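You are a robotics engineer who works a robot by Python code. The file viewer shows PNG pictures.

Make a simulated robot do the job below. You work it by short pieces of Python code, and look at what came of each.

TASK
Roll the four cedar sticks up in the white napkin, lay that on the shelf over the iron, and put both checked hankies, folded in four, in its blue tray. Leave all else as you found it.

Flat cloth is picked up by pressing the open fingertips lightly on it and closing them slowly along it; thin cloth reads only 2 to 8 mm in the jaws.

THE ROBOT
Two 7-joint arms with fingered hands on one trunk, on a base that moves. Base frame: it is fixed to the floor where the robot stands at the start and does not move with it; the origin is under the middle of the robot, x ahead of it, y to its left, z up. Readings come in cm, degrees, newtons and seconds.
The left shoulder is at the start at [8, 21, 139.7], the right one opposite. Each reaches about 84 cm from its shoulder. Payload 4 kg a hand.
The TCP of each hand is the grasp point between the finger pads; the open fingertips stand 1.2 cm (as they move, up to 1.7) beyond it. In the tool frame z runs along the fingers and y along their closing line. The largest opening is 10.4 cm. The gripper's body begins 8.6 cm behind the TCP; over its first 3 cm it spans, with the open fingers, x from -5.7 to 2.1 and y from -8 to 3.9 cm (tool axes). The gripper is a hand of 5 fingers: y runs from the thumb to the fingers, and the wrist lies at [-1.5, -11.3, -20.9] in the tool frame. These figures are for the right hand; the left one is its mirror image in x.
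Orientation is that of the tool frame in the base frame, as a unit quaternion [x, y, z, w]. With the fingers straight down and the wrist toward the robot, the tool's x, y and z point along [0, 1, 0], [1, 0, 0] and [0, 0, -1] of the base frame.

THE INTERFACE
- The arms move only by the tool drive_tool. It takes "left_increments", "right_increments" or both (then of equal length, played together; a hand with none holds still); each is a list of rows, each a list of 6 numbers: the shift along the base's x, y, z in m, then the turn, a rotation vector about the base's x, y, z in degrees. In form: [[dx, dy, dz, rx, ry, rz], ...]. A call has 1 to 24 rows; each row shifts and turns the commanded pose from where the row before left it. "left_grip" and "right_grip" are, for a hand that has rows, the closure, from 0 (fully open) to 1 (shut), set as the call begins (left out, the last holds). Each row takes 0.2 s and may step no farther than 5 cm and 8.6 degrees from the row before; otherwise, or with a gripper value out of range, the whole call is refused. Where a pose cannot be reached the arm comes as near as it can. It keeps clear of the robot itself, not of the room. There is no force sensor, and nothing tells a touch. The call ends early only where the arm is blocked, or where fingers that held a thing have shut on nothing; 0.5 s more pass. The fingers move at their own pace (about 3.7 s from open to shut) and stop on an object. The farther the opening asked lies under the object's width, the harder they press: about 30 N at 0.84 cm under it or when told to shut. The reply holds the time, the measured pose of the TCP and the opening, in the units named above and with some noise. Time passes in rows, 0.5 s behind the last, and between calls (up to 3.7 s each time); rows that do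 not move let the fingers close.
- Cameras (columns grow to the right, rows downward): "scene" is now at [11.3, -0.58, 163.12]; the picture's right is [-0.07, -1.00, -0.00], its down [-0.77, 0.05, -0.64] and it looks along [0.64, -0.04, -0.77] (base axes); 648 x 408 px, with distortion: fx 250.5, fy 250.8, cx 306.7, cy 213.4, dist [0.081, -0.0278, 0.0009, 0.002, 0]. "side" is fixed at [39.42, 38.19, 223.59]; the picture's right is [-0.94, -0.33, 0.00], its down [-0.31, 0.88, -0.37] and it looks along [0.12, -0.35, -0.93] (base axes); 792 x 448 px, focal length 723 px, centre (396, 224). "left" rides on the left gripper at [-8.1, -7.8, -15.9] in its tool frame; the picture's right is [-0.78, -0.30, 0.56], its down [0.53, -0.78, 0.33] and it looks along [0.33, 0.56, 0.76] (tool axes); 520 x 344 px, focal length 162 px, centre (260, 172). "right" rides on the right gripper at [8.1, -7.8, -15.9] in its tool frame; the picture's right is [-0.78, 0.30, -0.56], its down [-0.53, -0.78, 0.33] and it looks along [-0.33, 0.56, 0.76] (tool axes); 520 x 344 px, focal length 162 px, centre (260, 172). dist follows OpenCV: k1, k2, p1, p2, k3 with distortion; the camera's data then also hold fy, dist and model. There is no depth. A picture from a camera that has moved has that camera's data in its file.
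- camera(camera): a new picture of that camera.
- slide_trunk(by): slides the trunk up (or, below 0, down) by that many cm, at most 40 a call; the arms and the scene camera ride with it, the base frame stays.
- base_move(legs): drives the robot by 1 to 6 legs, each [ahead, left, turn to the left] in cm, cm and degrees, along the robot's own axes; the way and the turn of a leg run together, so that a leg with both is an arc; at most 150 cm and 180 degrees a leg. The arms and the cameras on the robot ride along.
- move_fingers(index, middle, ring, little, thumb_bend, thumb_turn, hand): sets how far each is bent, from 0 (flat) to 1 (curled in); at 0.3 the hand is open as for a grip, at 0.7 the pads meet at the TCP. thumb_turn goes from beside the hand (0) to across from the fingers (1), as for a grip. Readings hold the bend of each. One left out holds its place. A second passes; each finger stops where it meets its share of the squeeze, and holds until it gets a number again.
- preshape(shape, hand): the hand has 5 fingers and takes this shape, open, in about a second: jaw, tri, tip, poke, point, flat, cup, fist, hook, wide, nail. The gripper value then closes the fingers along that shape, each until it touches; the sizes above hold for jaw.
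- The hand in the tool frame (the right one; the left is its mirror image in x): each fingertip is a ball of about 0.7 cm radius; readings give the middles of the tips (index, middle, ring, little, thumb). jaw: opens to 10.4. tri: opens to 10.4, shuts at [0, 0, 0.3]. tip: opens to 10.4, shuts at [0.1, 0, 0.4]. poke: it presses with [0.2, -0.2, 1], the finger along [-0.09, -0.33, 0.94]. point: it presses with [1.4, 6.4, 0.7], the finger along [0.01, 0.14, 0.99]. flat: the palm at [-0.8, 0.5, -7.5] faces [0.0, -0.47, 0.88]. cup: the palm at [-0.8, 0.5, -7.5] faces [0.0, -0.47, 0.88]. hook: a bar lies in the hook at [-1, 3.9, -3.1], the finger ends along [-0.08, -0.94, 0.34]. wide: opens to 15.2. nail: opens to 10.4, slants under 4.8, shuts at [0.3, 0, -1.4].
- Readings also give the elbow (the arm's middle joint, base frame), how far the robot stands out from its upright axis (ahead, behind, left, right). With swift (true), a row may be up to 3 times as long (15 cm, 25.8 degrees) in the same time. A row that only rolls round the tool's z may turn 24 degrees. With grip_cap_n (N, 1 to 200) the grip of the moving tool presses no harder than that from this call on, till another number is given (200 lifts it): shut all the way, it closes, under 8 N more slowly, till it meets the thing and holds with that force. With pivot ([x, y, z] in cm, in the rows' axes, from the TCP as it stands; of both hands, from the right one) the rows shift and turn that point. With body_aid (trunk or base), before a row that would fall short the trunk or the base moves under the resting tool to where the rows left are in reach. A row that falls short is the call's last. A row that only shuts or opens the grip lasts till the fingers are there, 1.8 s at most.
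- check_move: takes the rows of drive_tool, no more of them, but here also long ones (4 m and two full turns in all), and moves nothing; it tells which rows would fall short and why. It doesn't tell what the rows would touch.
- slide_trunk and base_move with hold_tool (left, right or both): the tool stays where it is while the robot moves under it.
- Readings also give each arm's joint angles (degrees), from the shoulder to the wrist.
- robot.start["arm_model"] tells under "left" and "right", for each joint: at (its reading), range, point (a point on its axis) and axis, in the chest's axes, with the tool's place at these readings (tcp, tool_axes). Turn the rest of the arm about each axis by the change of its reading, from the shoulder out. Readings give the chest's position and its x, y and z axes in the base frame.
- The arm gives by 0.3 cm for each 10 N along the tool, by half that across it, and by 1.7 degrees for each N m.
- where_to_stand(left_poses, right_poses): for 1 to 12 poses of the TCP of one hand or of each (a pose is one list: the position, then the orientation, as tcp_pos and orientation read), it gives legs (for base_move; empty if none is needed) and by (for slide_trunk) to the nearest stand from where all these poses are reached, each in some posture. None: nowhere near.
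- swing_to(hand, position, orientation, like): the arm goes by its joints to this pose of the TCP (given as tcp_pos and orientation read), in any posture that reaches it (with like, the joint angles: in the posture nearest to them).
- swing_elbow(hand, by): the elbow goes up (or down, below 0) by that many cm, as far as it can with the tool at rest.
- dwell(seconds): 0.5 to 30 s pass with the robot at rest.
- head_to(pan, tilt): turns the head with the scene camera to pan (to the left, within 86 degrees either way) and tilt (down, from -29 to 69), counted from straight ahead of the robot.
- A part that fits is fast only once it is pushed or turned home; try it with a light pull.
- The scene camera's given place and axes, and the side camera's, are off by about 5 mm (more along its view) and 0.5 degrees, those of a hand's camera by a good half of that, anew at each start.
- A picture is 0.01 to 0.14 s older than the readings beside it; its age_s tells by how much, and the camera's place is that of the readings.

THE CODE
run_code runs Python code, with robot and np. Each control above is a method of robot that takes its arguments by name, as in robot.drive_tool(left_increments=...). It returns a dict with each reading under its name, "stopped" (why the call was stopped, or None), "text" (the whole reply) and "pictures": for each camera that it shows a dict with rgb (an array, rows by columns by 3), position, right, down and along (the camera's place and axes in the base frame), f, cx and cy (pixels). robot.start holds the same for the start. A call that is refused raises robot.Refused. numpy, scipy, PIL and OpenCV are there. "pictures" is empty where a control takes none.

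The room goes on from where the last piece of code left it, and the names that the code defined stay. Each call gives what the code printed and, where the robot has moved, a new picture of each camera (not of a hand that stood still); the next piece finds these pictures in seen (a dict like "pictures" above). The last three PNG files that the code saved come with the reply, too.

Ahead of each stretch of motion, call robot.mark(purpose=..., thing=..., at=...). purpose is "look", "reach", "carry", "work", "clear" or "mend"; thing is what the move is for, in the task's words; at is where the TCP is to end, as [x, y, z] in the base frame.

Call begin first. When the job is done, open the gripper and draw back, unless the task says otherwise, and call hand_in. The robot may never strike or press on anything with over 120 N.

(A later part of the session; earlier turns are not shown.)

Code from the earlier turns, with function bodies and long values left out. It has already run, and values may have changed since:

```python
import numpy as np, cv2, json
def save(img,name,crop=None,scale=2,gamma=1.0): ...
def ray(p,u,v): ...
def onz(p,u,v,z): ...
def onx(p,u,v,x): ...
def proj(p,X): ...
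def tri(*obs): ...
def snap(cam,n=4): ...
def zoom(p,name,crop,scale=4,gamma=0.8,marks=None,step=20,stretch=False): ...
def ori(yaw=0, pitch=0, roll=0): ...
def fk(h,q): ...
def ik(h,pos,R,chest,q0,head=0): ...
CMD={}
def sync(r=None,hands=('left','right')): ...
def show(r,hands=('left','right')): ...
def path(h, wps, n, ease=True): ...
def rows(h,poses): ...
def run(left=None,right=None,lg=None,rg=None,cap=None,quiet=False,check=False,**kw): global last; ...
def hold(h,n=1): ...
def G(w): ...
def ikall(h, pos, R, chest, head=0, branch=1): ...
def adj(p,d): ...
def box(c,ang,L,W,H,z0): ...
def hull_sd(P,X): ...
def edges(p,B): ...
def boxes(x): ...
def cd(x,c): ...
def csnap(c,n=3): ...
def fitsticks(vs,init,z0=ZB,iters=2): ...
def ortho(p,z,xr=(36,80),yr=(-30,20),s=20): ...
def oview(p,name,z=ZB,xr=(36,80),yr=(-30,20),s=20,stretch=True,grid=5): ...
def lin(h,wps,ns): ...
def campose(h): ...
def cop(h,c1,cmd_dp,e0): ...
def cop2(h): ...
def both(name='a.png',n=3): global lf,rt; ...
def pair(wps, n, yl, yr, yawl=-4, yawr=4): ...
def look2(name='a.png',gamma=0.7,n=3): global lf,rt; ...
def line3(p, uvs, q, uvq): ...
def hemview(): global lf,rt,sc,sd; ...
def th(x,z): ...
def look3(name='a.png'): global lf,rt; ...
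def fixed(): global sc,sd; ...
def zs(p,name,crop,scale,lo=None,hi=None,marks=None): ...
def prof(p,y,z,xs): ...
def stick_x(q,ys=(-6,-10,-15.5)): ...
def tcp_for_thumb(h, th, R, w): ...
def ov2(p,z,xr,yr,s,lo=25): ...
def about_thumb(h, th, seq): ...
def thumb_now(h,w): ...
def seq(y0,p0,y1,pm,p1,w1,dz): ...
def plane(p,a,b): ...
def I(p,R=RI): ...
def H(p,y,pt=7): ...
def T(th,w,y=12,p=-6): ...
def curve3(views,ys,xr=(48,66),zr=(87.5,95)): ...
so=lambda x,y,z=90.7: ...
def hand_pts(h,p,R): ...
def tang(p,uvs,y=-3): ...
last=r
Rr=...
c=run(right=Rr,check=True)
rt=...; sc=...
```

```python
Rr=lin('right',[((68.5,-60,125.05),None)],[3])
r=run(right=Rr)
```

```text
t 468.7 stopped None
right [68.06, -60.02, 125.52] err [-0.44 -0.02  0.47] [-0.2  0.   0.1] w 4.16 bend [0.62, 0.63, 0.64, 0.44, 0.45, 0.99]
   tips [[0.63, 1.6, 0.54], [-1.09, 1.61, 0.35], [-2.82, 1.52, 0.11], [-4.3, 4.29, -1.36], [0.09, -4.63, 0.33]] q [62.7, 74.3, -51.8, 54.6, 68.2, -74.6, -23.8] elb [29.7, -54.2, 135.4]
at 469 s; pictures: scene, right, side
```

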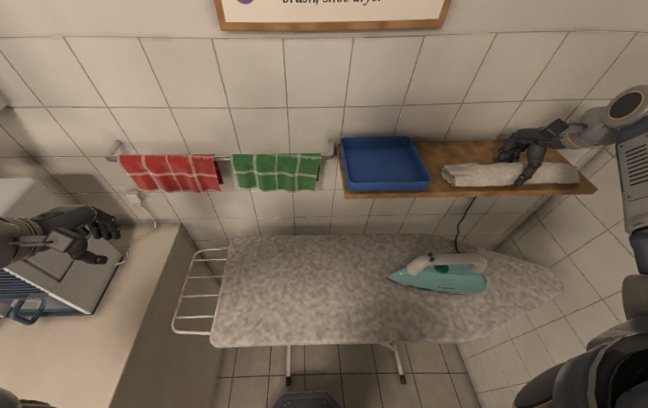

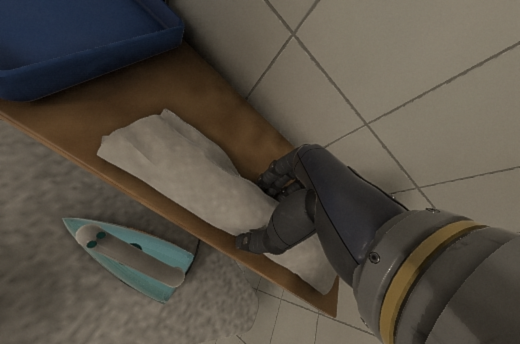

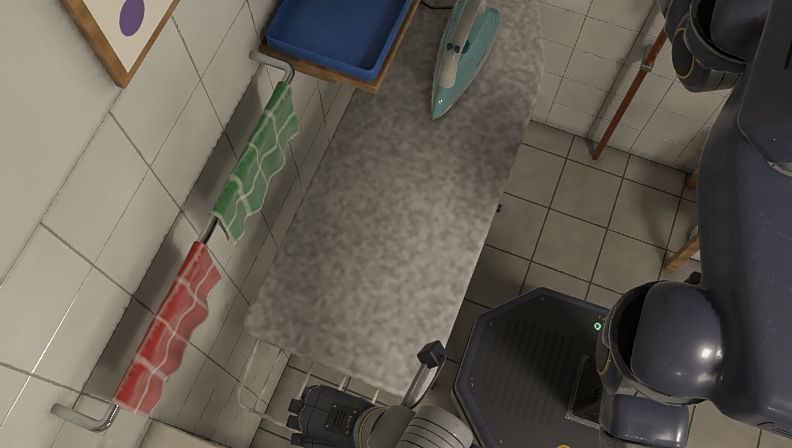

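```python
CMD['right'][0]=CMD['right'][0]+np.array([-0.3,-0.07,0.25])
robot.mark(purpose='clear',thing='rolled white napkin',at=[66,-56,136])
Rr=lin('right',[((68.1,-60.05,125.55),None),((67.8,-60.05,125.7),None)],[2,4])
r=run(right=Rr,rg=G(8.6),quiet=True)
Rr=path('right',[((67.6,-60,130),None),((66.5,-56,136),ori(2,4))],[4,4])
r=run(right=Rr)
rt=csnap('right',3); zoom(rt,'a.png',(60,100,380,344),4,stretch=True,gamma=0.9)
sc=csnap('scene',3); zoom(sc,'c.png',(400,120,620,220),7,stretch=True)
```

```text
t 472.5 stopped None
right [66.41, -55.98, 135.98] err [-0.09  0.02 -0.02] [-0.3  0.   0.2] w 8.51 bend [0.37, 0.37, 0.37, 0.4, 0.38, 0.98]
   tips [[0.53, 4.95, 0.42], [-1.09, 4.97, 0.37], [-2.68, 5.03, 0.0], [-4.17, 4.77, -1.44], [-0.02, -5.12, 0.27]] q [65.3, 81.3, -48.2, 67.8, 69.7, -83.0, -10.0] elb [28.9, -55.5, 138.8]
at 473 s; pictures: scene, right, side, a.png, c.png
```

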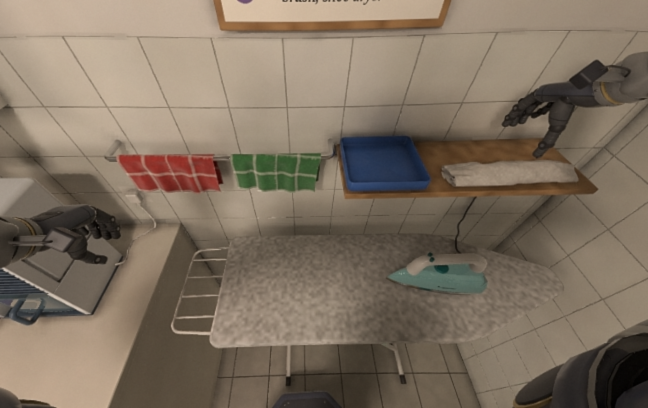

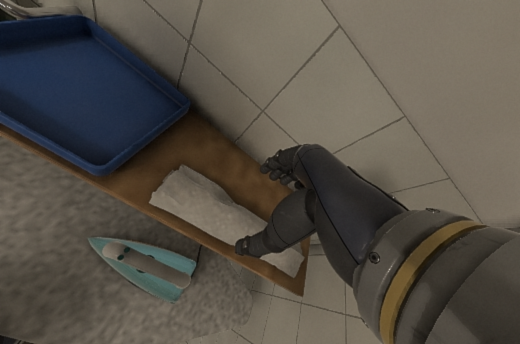

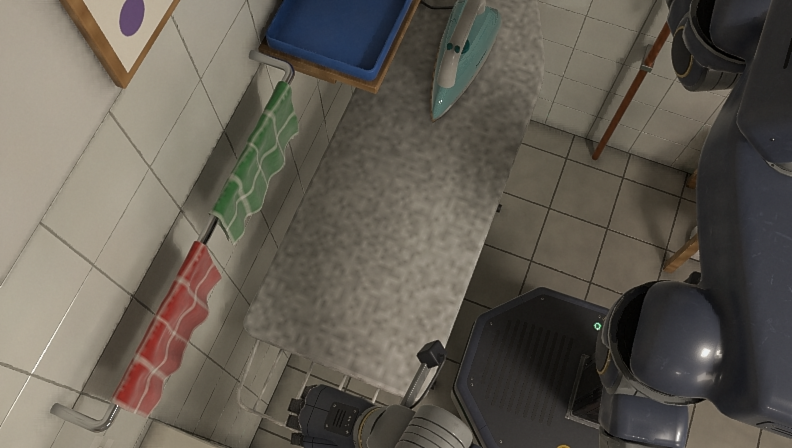

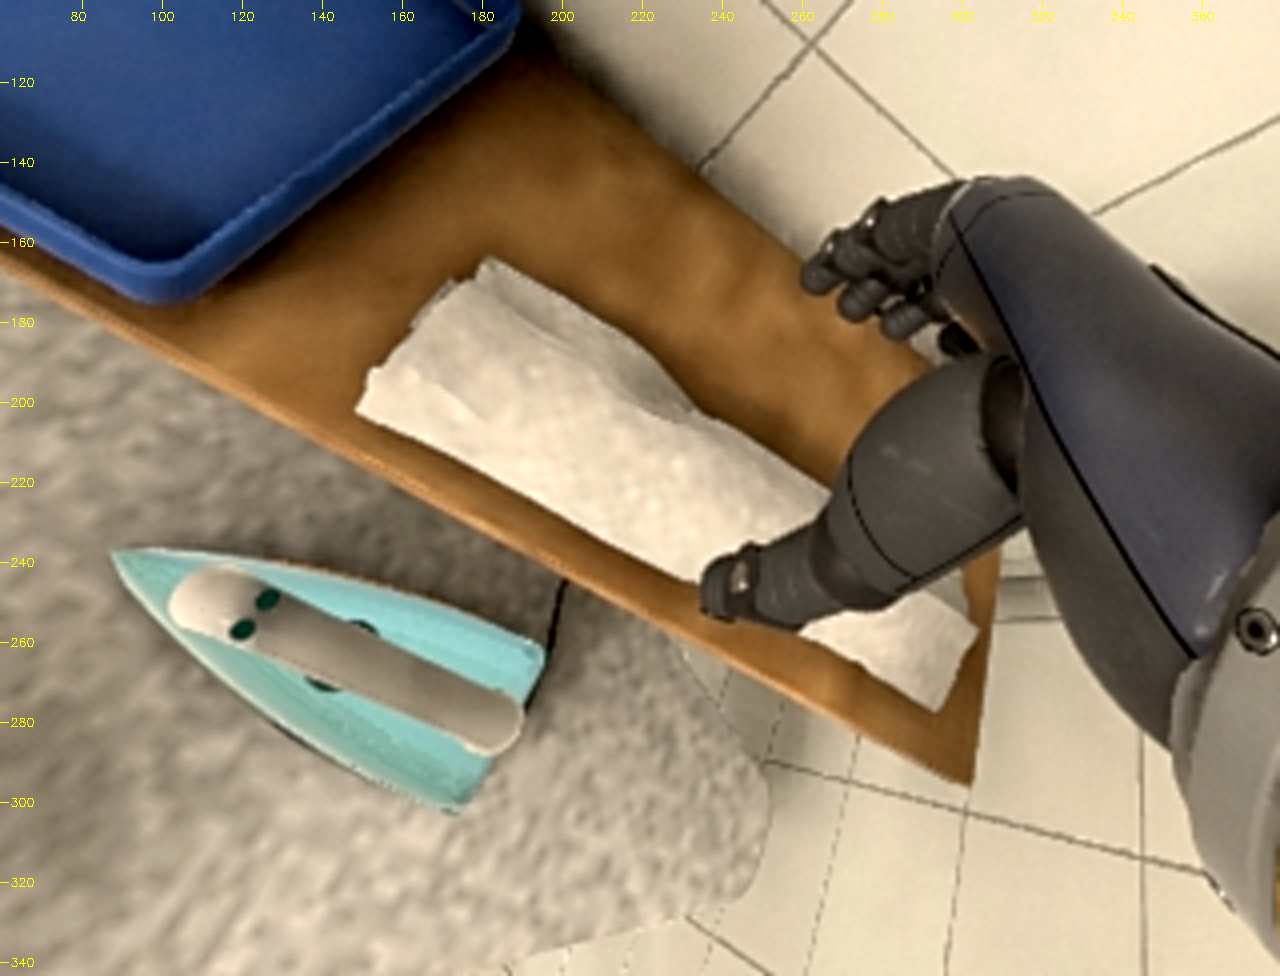

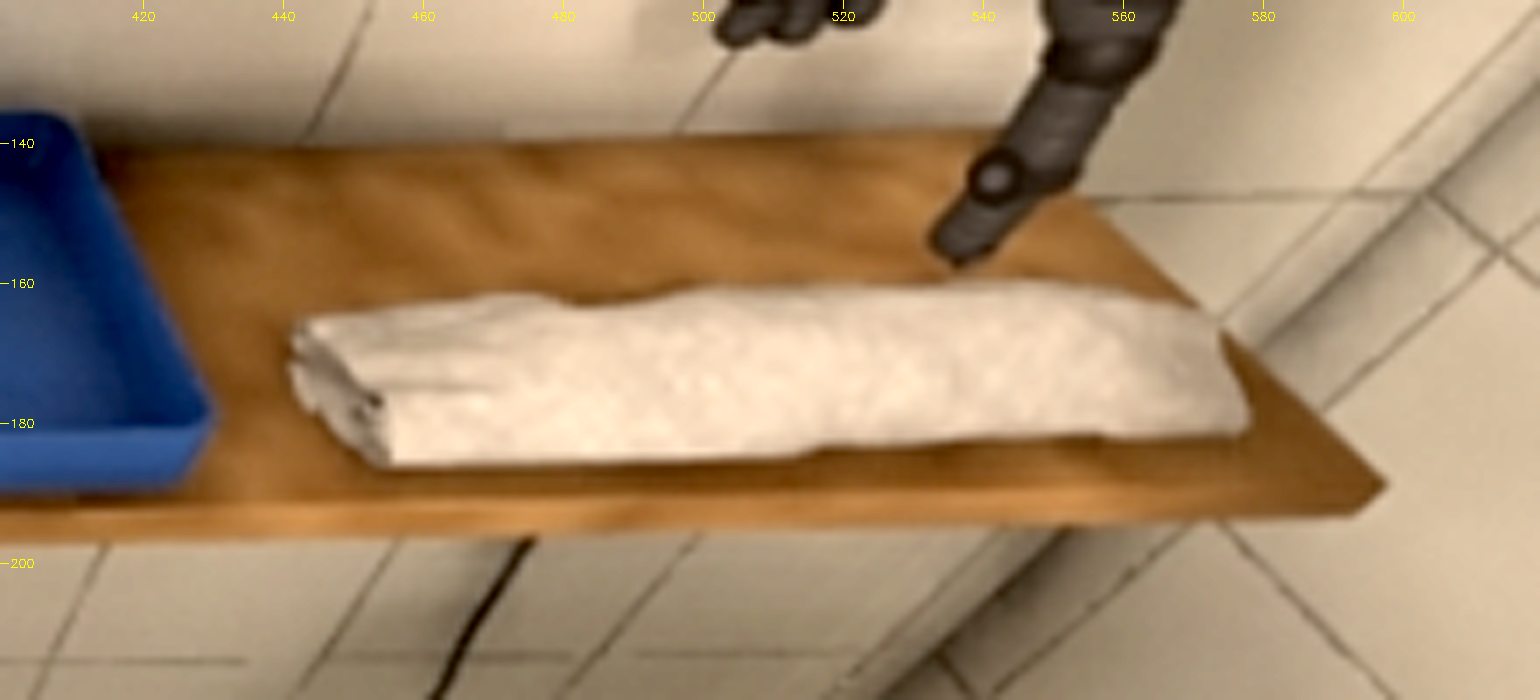

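```python
sc=csnap('scene',4); sd=csnap('side',4); lf=csnap('left',4)
zoom(sc,'a.png',(100,125,350,205),6,stretch=False,gamma=0.7,step=10)
zoom(sd,'b.png',(190,40,320,260),6,stretch=False,gamma=0.7,step=10)
zoom(lf,'c.png',(180,0,440,160),6,stretch=False,gamma=0.7,step=10)
print(sc['position'],lf['position'])
```

```text
[ 20.89679268  -7.77669066 167.79982972] [ 41.85410688  21.80035211 140.10886111]
at 473 s; pictures: a.png, b.png, c.png
```

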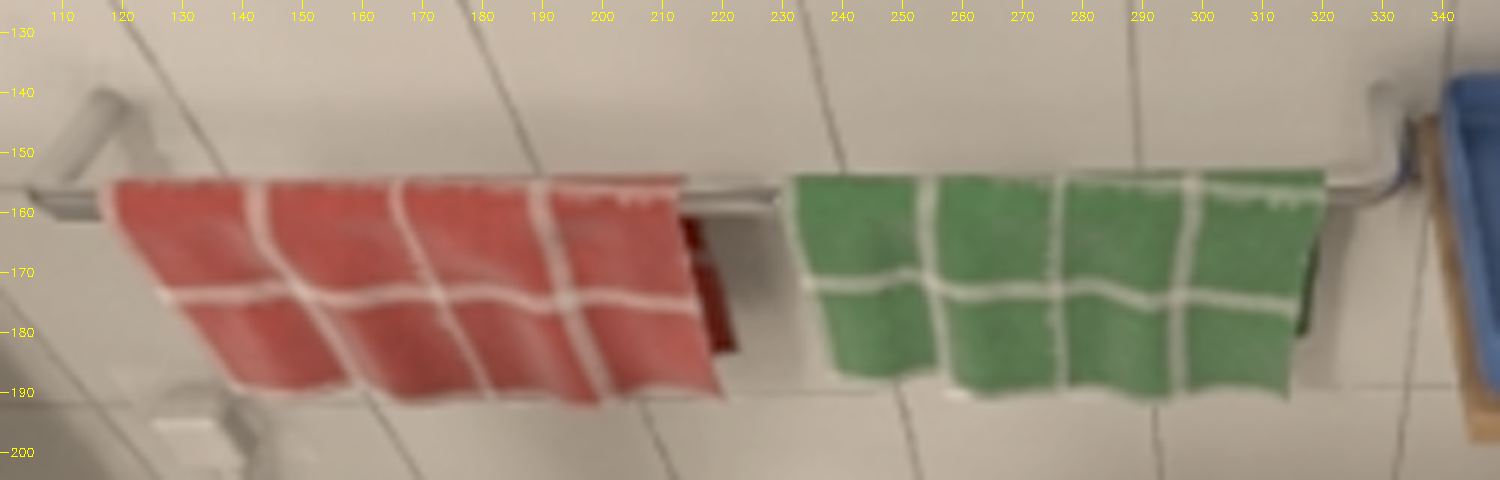

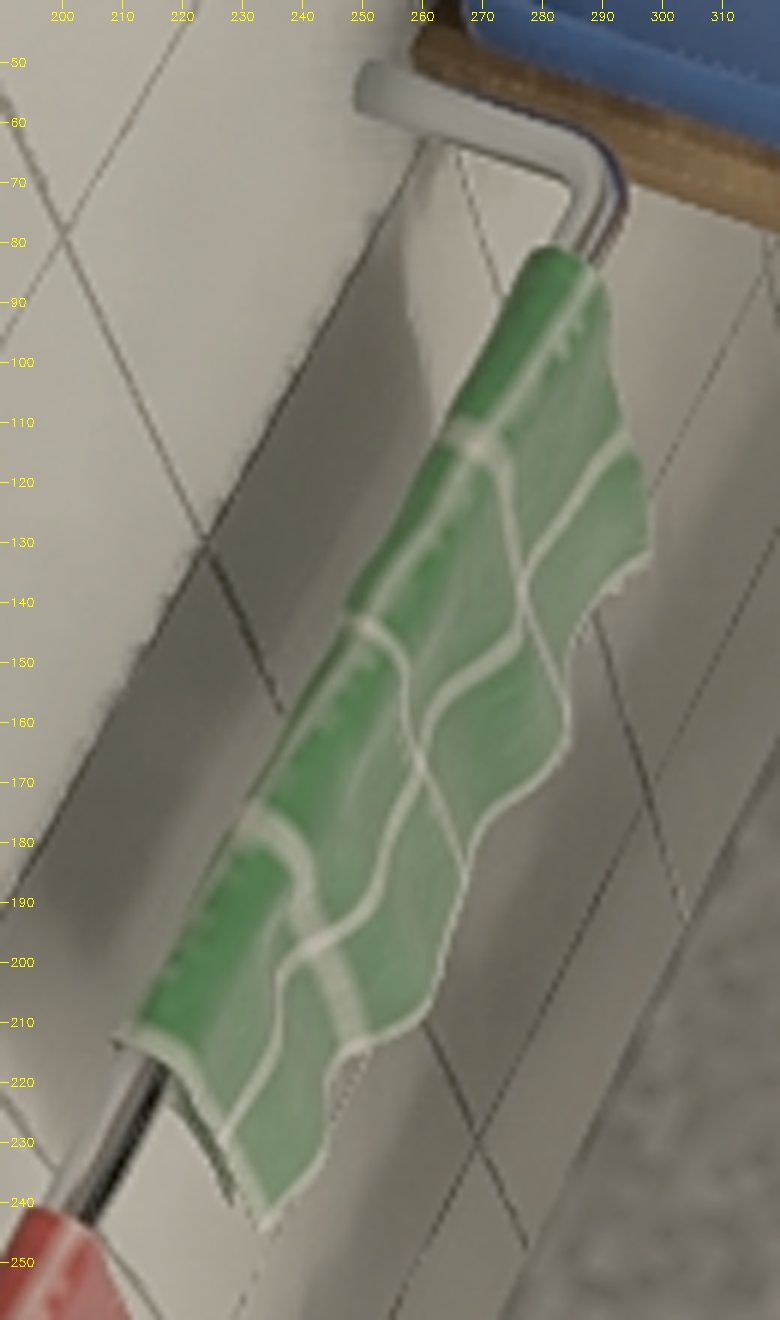

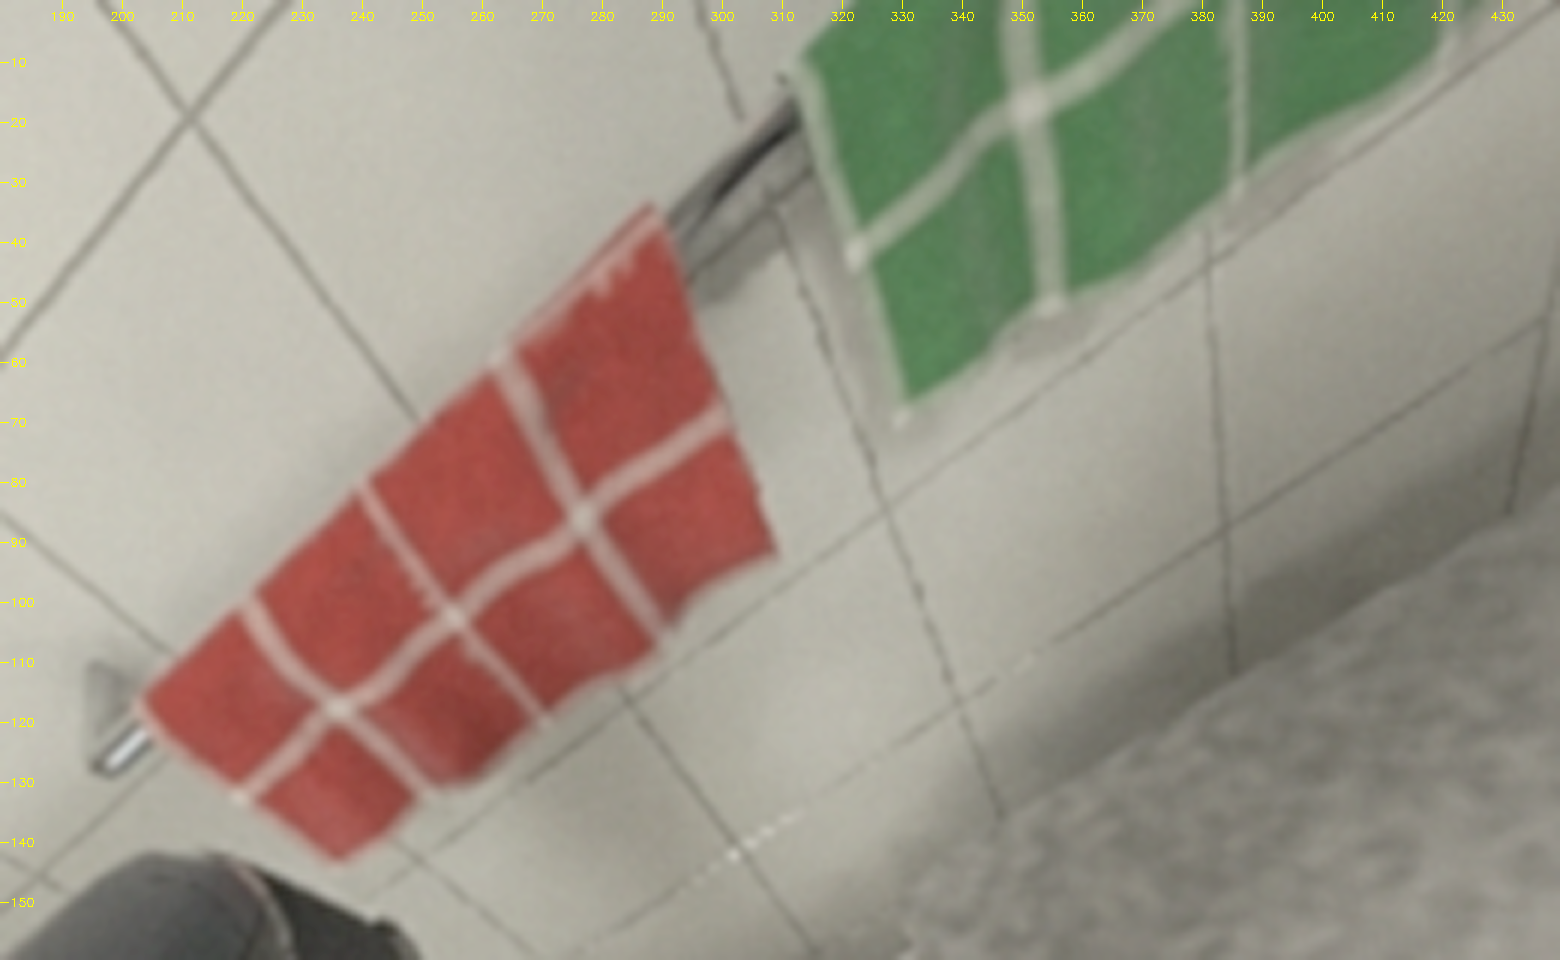

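```python
print('green R end top',tri((sd,284,82),(sc,320.5,155)))
print('green line1',tri((sd,268,113),(sc,298.5,155.5)))
print('green mid',tri((sd,251,144),(sc,276,154.5)))
print('green L end',tri((sd,213,212),(sc,231,154.5)))
print('green near corners',tri((sd,298,132),(sc,314.5,191.5)),tri((sd,233.5,244),(sc,238,188),(lf,329.5,71)))
print('green x-line ends',tri((sd,294.5,112),(sc,316,176)),tri((sd,227,229),(sc,233,172),(lf,322,43)))
for uv in [(252,54),(270,60),(283,66),(289,72),(286,80),(212,221),(202,239)]: print('rail',uv,onz(sd,*uv,125).round(1))
ch=np.array(last['chest position']); print(ch)
q0=[40,60,-70,70,30,-70,45]
for cz in (144.6,137,130):
    c_=(ch[0],ch[1],cz); print('chest',cz)
    for nm,h,P,R in [('rail','right',(77,-12.2,125),ori(5,15)),('rail','left',(78,6.4,125),ori(-11,15)),('up','right',(72,-12.2,141),ori(5,20)),('up','left',(73,6.4,141),ori(-11,20)),
                     ('lay','right',(52,-14,90),ori(8,20)),('lay','left',(52,4.6,90),ori(-8,20)),('re','right',(58,5,89.6),ori(85,0)),('fold','right',(58,-6,99),ori(88,0)),('end','right',(58,-16,90),ori(90,10)),
                     ('tray0','right',(78.5,-30,138),ori(-2,20)),('tray1','right',(68,-30,126.5),ori(-2,12))]:
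        print('  ',nm,h,*ik(h,P,R,c_,q0))
```

```text
green R end top (array([ 76.97, -14.81, 125.39]), [0.12, 0.12])
green line1 (array([ 77.14,  -8.8 , 125.39]), [0.12, 0.12])
green mid (array([ 77.25,  -2.74, 125.92]), [0.12, 0.12])
green L end (array([ 77.99,   9.33, 125.86]), [0.1, 0.1])
green near corners (array([ 75.72, -13.33, 112.69]), [0.17, 0.17]) (array([ 77.15,   9.82, 114.26]), [0.04, 0.06, 0.02])
green x-line ends (array([ 75.58, -13.59, 119.09]), [0.19, 0.19]) (array([ 76.76,   9.71, 120.81]), [0.01, 0.1, 0.09])
rail (252, 54) [ 83.9 -18.1 125. ]
rail (270, 60) [ 80.8 -18.  125. ]
rail (283, 66) [ 78.4 -17.6 125. ]
rail (289, 72) [ 77.  -16.9 125. ]
rail (286, 80) [ 76.9 -15.3 125. ]
rail (212, 221) [ 77.8  10.5 125. ]
rail (202, 239) [ 78.   13.5 125. ]
[ 10.43  -7.07 144.64]
chest 144.6
   rail right [ 18.  70. -68.  76.  27. -68.  48.] 0.0 [ 44. -39. 134.] [ 61. -15. 142.]
   rail left [ 31.  69. -67.  78.  39. -60.  30.] 0.0 [ 41.  30. 133.] [ 62.  11. 142.]
   up right [ 19.  86. -59.  88.  37. -86.  49.] 0.0 [ 46. -40. 141.] [ 54. -15. 157.]
   up left [ 33.  82. -55.  90.  47. -77.  33.] 0.0 [ 42.  32. 140.] [ 56.  11. 157.]
   lay right [  46.   38. -138.   80.  -40.  -57.  114.] 0.0 [ 31. -43. 122.] [ 35. -18. 106.]
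   lay left [  55.   42. -144.   82.  -43.  -53.  117.] 0.0 [ 29.  32. 124.] [ 35.   9. 106.]
   re right [-14.  43. -51.  29.  75. -44. -70.] 0.01 [ 38. -25. 122.] [ 59.  -6. 111.]
   fold right [ 20.  42. -69.  63.  71. -62. -61.] 0.0 [ 36. -36. 122.] [ 59. -17. 120.]
   end right [  25.   34.  -51.   40.   80.  -68. -102.] 0.0 [ 32. -36. 119.] [ 59. -31. 109.]
   tray0 right [ 37.  80. -58.  79.  41. -71.  33.] 0.0 [ 40. -47. 139.] [ 61. -31. 154.]
   tray1 right [ 51.  64. -67. 102.  35. -78.  39.] 0.0 [ 34. -50. 131.] [ 53. -31. 145.]
chest 137
   rail right [ 17.  79. -64.  76.  34. -75.  45.] 0.0 [ 46. -38. 130.] [ 61. -15. 142.]
   rail left [ 29.  77. -61.  77.  45. -68.  28.] 0.0 [ 43.  30. 129.] [ 62.  11. 142.]
   up right [ 17.  96. -54.  80.  43. -90.  45.] 0.0 [ 46. -38. 139.] [ 54. -15. 157.]
   up left [ 30.  92. -49.  82.  53. -83.  30.] 0.0 [ 43.  30. 137.] [ 56.  11. 157.]
   lay right [  53.   42. -136.   97.  -33.  -62.  100.] 0.0 [ 30. -46. 116.] [ 35. -18. 106.]
   lay left [  65.   46. -141.   99.  -36.  -55.  101.] 0.0 [ 27.  35. 117.] [ 35.   9. 106.]
   re right [ -3.  46. -64.  49.  70. -51. -52.] 0.0 [ 39. -29. 116.] [ 59.  -6. 111.]
   fold right [ 23.  48. -69.  73.  72. -69. -51.] 0.0 [ 38. -38. 116.] [ 59. -17. 120.]
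   end right [ 35.  35. -60.  59.  78. -73. -88.] 0.0 [ 31. -39. 112.] [ 59. -31. 109.]
   tray0 right [ 34.  90. -52.  73.  46. -77.  30.] 0.0 [ 42. -46. 136.] [ 61. -31. 154.]
   tray1 right [ 47.  74. -59. 100.  44. -86.  38.] 0.0 [ 36. -50. 128.] [ 53. -31. 145.]
chest 130
   rail right [ 15.  87. -59.  72.  40. -80.  42.] 0.0 [ 47. -37. 128.] [ 61. -15. 142.]
   rail left [ 27.  85. -56.  73.  50. -74.  26.] 0.0 [ 44.  29. 126.] [ 62.  11. 142.]
   up right [ 13. 106. -51.  70.  48. -92.  40.] 0.0 [ 46. -36. 137.] [ 54. -15. 157.]
   up left [ 26. 102. -45.  72.  57. -87.  26.] 0.0 [ 44.  28. 135.] [ 56.  11. 157.]
   lay right [  56.   45. -131.  110.  -25.  -67.   88.] 0.0 [ 29. -47. 110.] [ 35. -18. 106.]
   lay left [  69.   49. -136.  113.  -27.  -59.   87.] 0.0 [ 25.  37. 112.] [ 35.   9. 106.]
   re right [  2.  51. -67.  61.  69. -58. -41.] 0.0 [ 41. -31. 111.] [ 59.  -6. 111.]
   fold right [ 22.  54. -66.  80.  75. -76. -44.] 0.0 [ 40. -39. 112.] [ 59. -17. 120.]
   end right [ 39.  39. -62.  71.  79. -78. -77.] 0.0 [ 31. -41. 106.] [ 59. -31. 109.]
   tray0 right [ 31.  99. -48.  64.  50. -81.  26.] 0.0 [ 43. -45. 134.] [ 61. -31. 154.]
   tray1 right [ 44.  84. -51.  95.  51. -92.  37.] 0.0 [ 39. -50. 126.] [ 53. -31. 145.]
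at 473 s; pictures: none, as the robot has not moved
```

```python
CMD['left'][0]=np.array([51.25,29.9,125.05])  # true commanded pose is within 0.3 of this; the hover picture corrects the rest
CMD['left'][0]=np.array(last['left_tcp_pos'])+np.array([0.1,0,0])
robot.mark(purpose='reach',thing='green checked hanky',at=[77,-12.2,125])
Rr=path('right',[((68,-38,136),ori(3,10)),((73,-19,134),ori(5,14)),((76.4,-12.2,130),ori(5,15))],[6,5,5])
L=path('left',[((60,21,130.5),ori(-4,9)),((71,10.5,132.5),ori(-9,13)),((77.1,6.8,130),ori(-11,15))],[6,5,5])
c=run(left=L,right=Rr,check=True)
if 'every row' in c['text']:
    r=run(left=L,right=Rr,lg=G(3.6),rg=G(3.6))
    lf=csnap('left',3); rt=csnap('right',3); sd=csnap('side',2); sc=csnap('scene',2)
    zoom(lf,'a.png',(160,40,520,300),4,gamma=0.7,step=10); zoom(rt,'b.png',(0,40,360,300),4,gamma=0.7,step=10)
```

```text
left rows 16 max step 3.48 1.28
right rows 16 max step 4.52 1.01
every row is in reach
left fingertips at the last pose, as now bent (base frame): [[79.4, 5.9, 130.2], [79.7, 7.5, 130.2], [80.0, 9.2, 130.6], [80.1, 10.7, 131.9], [74.6, 7.4, 129.0]]
right fingertips at the last pose, as now bent (base frame): [[81.2, -11.2, 130.9], [81.3, -12.8, 130.9], [81.4, -14.4, 131.2], [80.9, -16.0, 132.6], [71.5, -12.6, 128.3]]
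t 476.8 stopped None
left [77.01, 6.95, 129.95] err [-0.09  0.15 -0.05] [0.4 0.  0.1] w 3.7 bend [0.56, 0.56, 0.56, 0.56, 0.56, 1.0]
   tips [[-0.52, 2.58, 0.38], [1.15, 2.5, 0.39], [2.84, 2.57, 0.09], [4.23, 2.66, -1.13], [-0.03, -2.62, 0.23]] q [36.0, 81.7, -74.5, 82.0, 49.6, -60.5, 37.0] elb [41.1, 32.8, 139.8]
right [76.4, -12.23, 129.92] err [ 0.   -0.03 -0.08] [-0.1 -0.1  0.1] w 3.75 bend [0.56, 0.56, 0.56, 0.56, 0.55, 1.0]
   tips [[0.59, 2.42, 0.46], [-1.09, 2.49, 0.41], [-2.71, 2.43, 0.03], [-4.36, 2.85, -1.18], [-0.06, -2.58, 0.25]] q [19.1, 77.3, -68.3, 79.5, 33.4, -73.0, 49.3] elb [44.9, -39.4, 137.4]
at 477 s; pictures: scene, right, left, side, a.png, b.png
```

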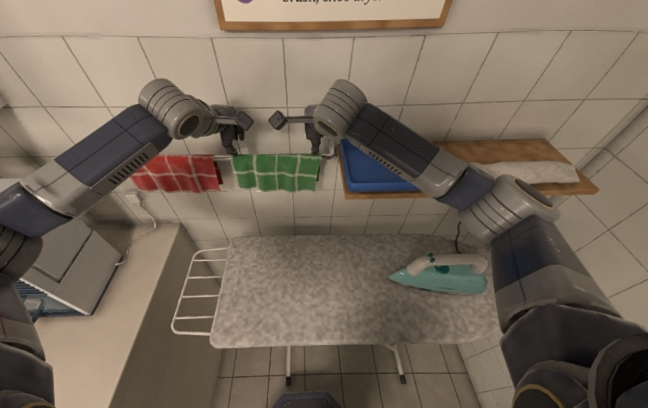

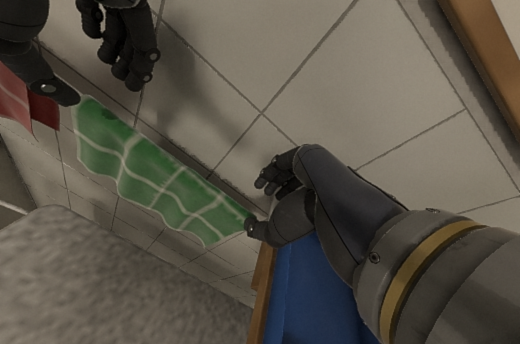

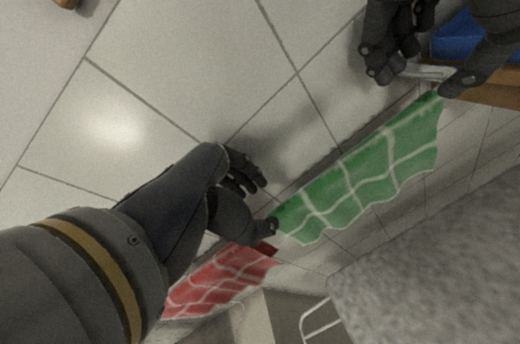

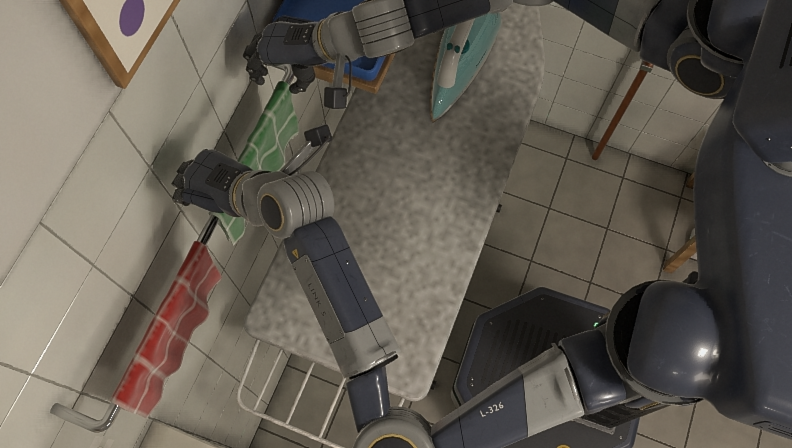

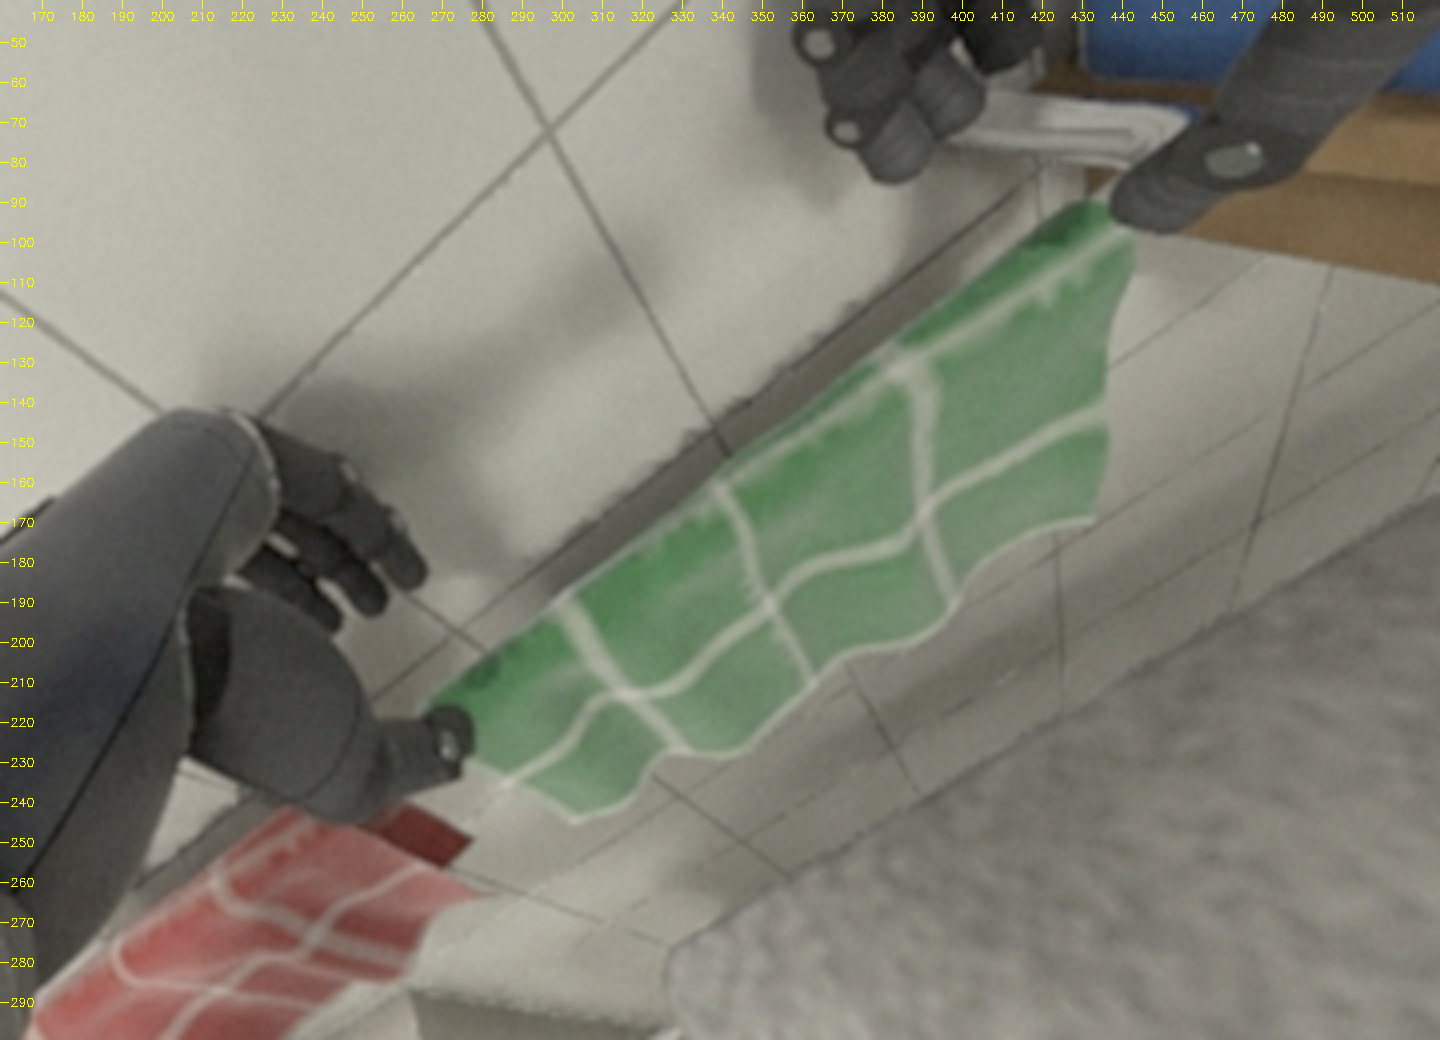

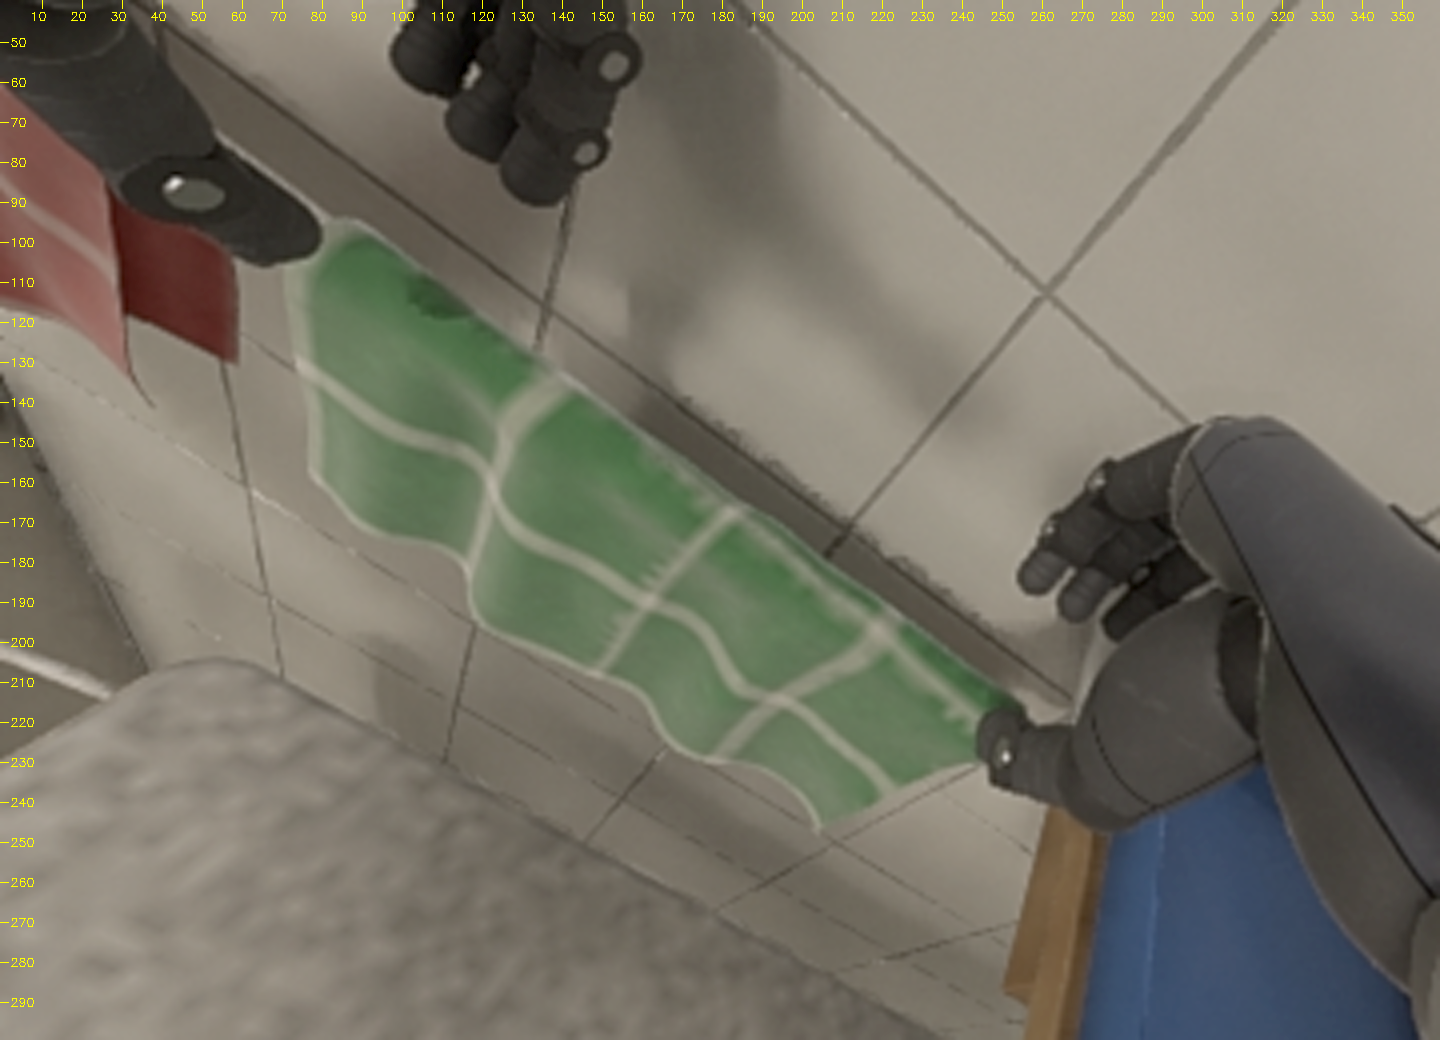

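```python
print('centre',tri((lf,339,161),(rt,183,167)))
print('line1',tri((lf,385,131),(rt,220,196)))
print('line3',tri((lf,299.5,190),(rt,138,133.5)))
print('mid cross',tri((lf,352,190.5),(rt,162,190)),tri((lf,391,166),(rt,192,215)),tri((lf,316,213),(rt,122.5,160)))
print('corners',tri((lf,433,169),(rt,204.5,248)),tri((lf,303,245),(rt,77,157)))
print('red far R corner',tri((lf,278,249),(rt,59,130)),'red near R',tri((lf,283,264),(rt,38,141)))
for uv in [(266,216),(299,189),(339,158),(385,126),(428,91)]: print('L sil',onz(lf,*uv,125.5).round(2),onz(lf,*uv,125.0).round(2))
for uv in [(88,95),(138,131),(183,164),(220,190),(252,215)]: print('R sil',onz(rt,*uv,125.5).round(2),onz(rt,*uv,125.0).round(2))
for uv in [(400,78),(440,81),(420,63),(455,67)]: print('bracket',onz(lf,*uv,125).round(1))
print(lf['position'],rt['position'])
```

```text
centre (array([ 77.48,  -2.93, 126.02]), [0.02, 0.02])
line1 (array([ 76.98,  -8.75, 125.78]), [0.09, 0.09])
line3 (array([ 77.74,   3.09, 126.19]), [0.03, 0.03])
mid cross (array([ 76.99,  -2.21, 119.66]), [0.01, 0.01]) (array([ 75.69,  -7.58, 120.71]), [0.13, 0.13]) (array([ 77.16,   3.82, 120.53]), [0.06, 0.06])
corners (array([ 75.81, -13.55, 112.43]), [0.08, 0.08]) (array([ 77.03,   9.61, 115.16]), [0.08, 0.08])
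red far R corner (array([ 79.78,  14.91, 113.98]), [0.03, 0.03]) red near R (array([ 78.37,  16.72, 110.63]), [0.03, 0.03])
L sil [ 78.55   9.3  125.5 ] [ 78.96   9.52 125.  ]
L sil [ 78.53   3.14 125.5 ] [ 78.94   3.19 125.  ]
L sil [ 78.29  -3.36 125.5 ] [ 78.69  -3.49 125.  ]
L sil [ 77.63  -9.44 125.5 ] [ 78.02  -9.74 125.  ]
L sil [ 77.64 -14.94 125.5 ] [ 78.03 -15.39 125.  ]
R sil [ 78.78   9.62 125.5 ] [ 79.2   10.04 125.  ]
R sil [ 78.57   3.67 125.5 ] [ 78.98   3.91 125.  ]
R sil [ 78.27  -2.61 125.5 ] [ 78.67  -2.53 125.  ]
R sil [ 78.14  -8.42 125.5 ] [ 78.54  -8.51 125.  ]
R sil [ 77.64 -14.26 125.5 ] [ 78.03 -14.51 125.  ]
bracket [ 82.6 -16.8 125. ]
bracket [ 78.1 -16.9 125. ]
bracket [ 82.3 -19.4 125. ]
bracket [ 78.2 -18.9 125. ]
[ 63.87089756   1.21813378 143.2309043 ] [ 63.78513364  -5.2264997  143.38967   ]
at 477 s; pictures: none, as the robot has not moved
```

```python
CMD['left'][0]=CMD['left'][0]+np.array([0,0.15,0])
Rr=path('right',[((76.9,-12.0,127.3),ori(4,15)),((77.0,-12.0,124.95),None)],[3,4])
L=path('left',[((77.7,6.9,127.3),ori(-9,6)),((77.85,6.9,124.95),ori(-8,3))],[3,4])
c=run(left=L,right=Rr,check=True)
if 'every row' in c['text']:
    r=run(left=L,right=Rr)
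    r=run(left=hold('left',4),right=hold('right',4),lg=1,rg=1,cap=8)
    both('a.png',n=1)
```

```text
left rows 7 max step 1.03 3.07
right rows 7 max step 1.03 0.33
every row is in reach
left fingertips at the last pose, as now bent (base frame): [[80.1, 5.9, 124.7], [80.4, 7.6, 124.7], [80.7, 9.3, 125.0], [81.0, 10.8, 126.3], [75.2, 7.2, 124.5]]
right fingertips at the last pose, as now bent (base frame): [[79.4, -11.2, 125.2], [79.5, -12.9, 125.2], [79.5, -14.5, 125.5], [79.6, -16.1, 126.8], [74.5, -12.2, 123.9]]
t 478.7 stopped None
left [77.77, 6.84, 124.97] err [-0.08 -0.06  0.02] [-0.  -0.2  0. ] w 3.7 bend [0.56, 0.56, 0.56, 0.56, 0.56, 1.0]
   tips [[-0.52, 2.58, 0.38], [1.15, 2.5, 0.39], [2.84, 2.57, 0.09], [4.23, 2.66, -1.13], [-0.03, -2.62, 0.23]] q [29.0, 81.9, -76.5, 69.5, 56.0, -65.1, 33.8] elb [43.2, 29.9, 140.0]
right [76.9, -11.98, 124.91] err [-0.1   0.02 -0.04] [-0.2  0.   0.1] w 3.75 bend [0.56, 0.56, 0.56, 0.56, 0.55, 1.0]
   tips [[0.59, 2.42, 0.46], [-1.09, 2.49, 0.41], [-2.71, 2.43, 0.03], [-4.36, 2.85, -1.18], [-0.06, -2.58, 0.25]] q [18.9, 72.3, -72.1, 77.7, 28.2, -68.5, 52.5] elb [44.3, -39.1, 135.0]
t 481.2 stopped None
left [78.01, 6.89, 124.88] err [ 0.16 -0.01 -0.07] [-0.   0.3 -0.1] w 0.57 bend [0.64, 0.66, 0.67, 0.71, 0.66, 1.0]
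   tips [[-0.61, 1.23, 0.51], [1.09, 1.15, 0.47], [2.69, 1.0, 0.11], [4.22, 0.48, -1.25], [-0.06, -1.51, 0.29]] q [29.1, 82.0, -76.3, 69.3, 56.6, -65.3, 33.2] elb [43.2, 30.0, 140.0]
right [77.31, -12.1, 125.01] err [ 0.31 -0.1   0.06] [-0.3 -0.2  0.2] w 0.32 bend [0.62, 0.65, 0.67, 0.71, 0.67, 1.0]
   tips [[0.59, 1.29, 0.62], [-1.08, 1.18, 0.62], [-2.76, 1.13, 0.06], [-4.22, 0.27, -1.26], [-0.04, -1.63, 0.41]] q [19.0, 72.5, -71.9, 77.8, 28.3, -68.5, 52.2] elb [44.3, -39.2, 135.1]
at 482 s; pictures: scene, right, left, side, a.png
```

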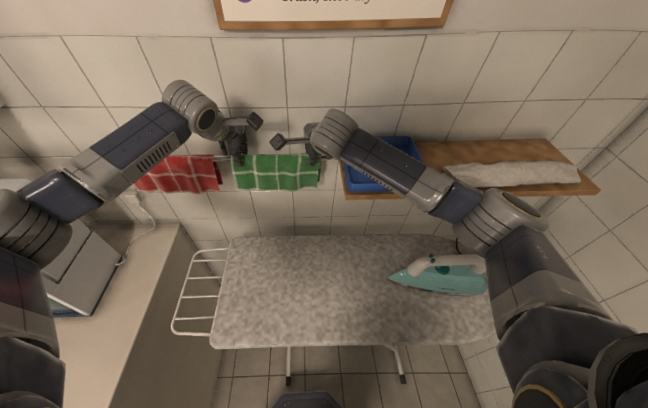

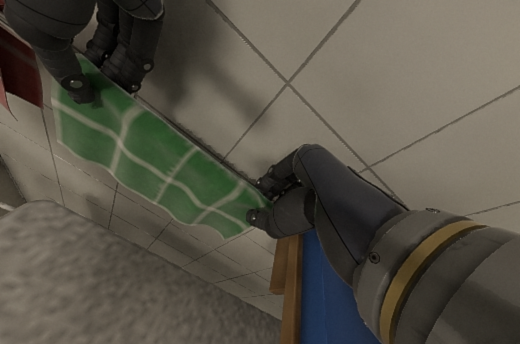

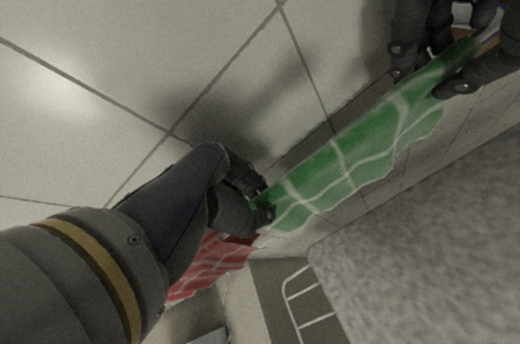

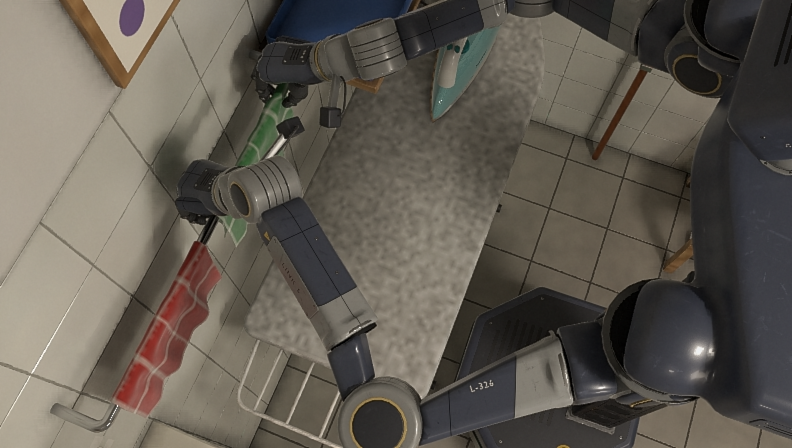

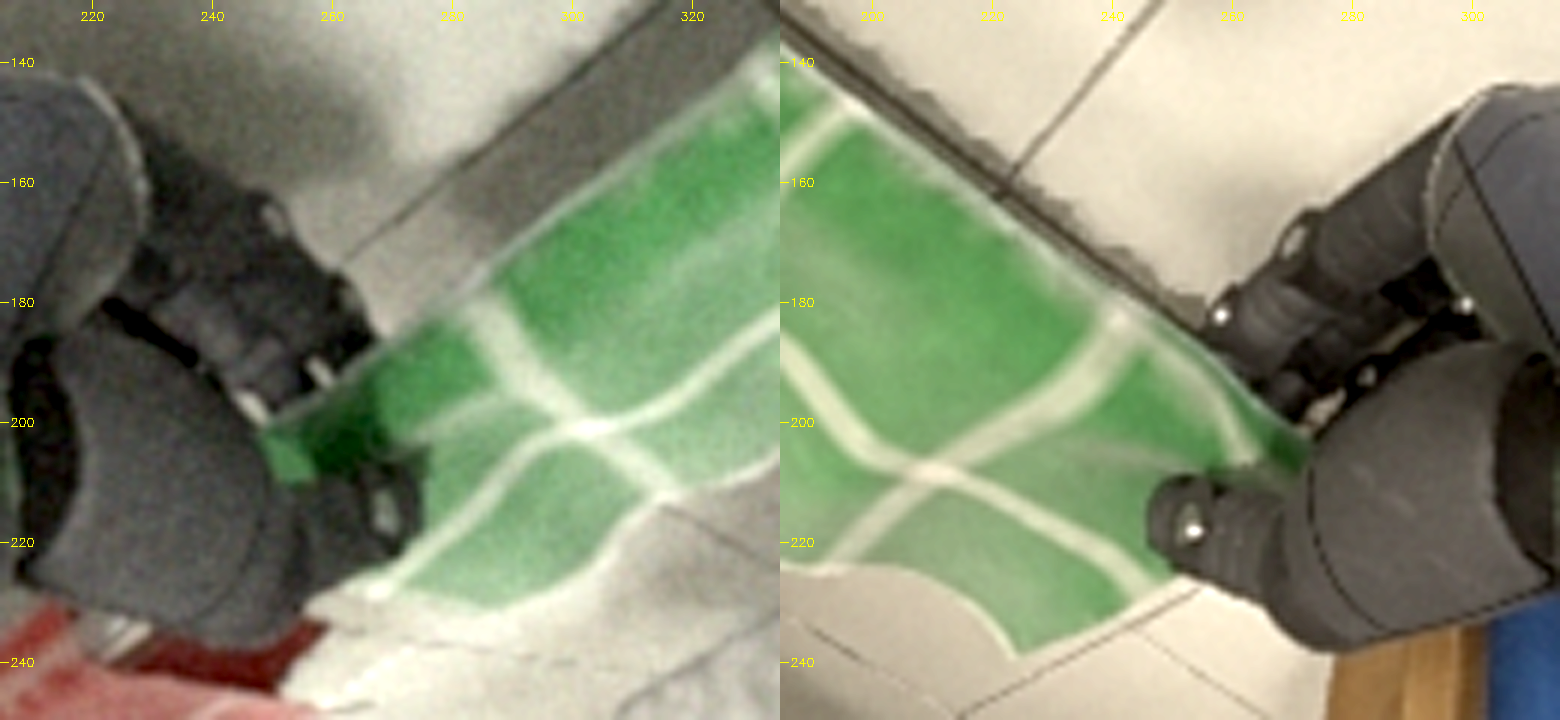

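```python
robot.mark(purpose='carry',thing='green checked hanky',at=[77.2,-12,128.5])
Rr=lin('right',[((77.25,-12.0,125.35),None),((77.25,-12.0,127.5),None),((77.25,-12.0,128.2),None)],[2,12,2])
L=lin('left',[((78.0,6.9,125.35),None),((78.0,6.9,127.5),None),((78.0,6.9,128.2),None)],[2,12,2])
r=run(left=L,right=Rr,lg=1,rg=1,cap=8)
both('a.png',n=1)
```

```text
t 485.8 stopped None
left [77.89, 6.87, 128.24] err [-0.11 -0.03  0.04] [-0.   0.3 -0. ] w 0.3 bend [0.7, 0.7, 0.7, 0.71, 0.68, 1.0]
   tips [[-0.56, 0.65, 0.39], [1.19, 0.65, 0.35], [2.72, 0.77, -0.02], [4.27, 0.64, -1.31], [-0.09, -0.61, 0.2]] q [28.1, 85.1, -73.5, 68.1, 58.8, -68.7, 31.7] elb [43.7, 29.6, 141.5]
right [77.15, -12.05, 128.14] err [-0.1  -0.05 -0.06] [-0.2  0.   0.1] w 0.0 bend [0.7, 0.71, 0.7, 0.72, 0.68, 1.0]
   tips [[0.57, 0.5, 0.42], [-1.08, 0.28, 0.33], [-2.77, 0.81, 0.01], [-4.18, 0.12, -1.22], [-0.01, -0.78, 0.16]] q [18.2, 76.2, -70.0, 77.3, 31.8, -71.0, 50.8] elb [45.0, -39.0, 136.8]
at 486 s; pictures: scene, right, left, side, a.png
```

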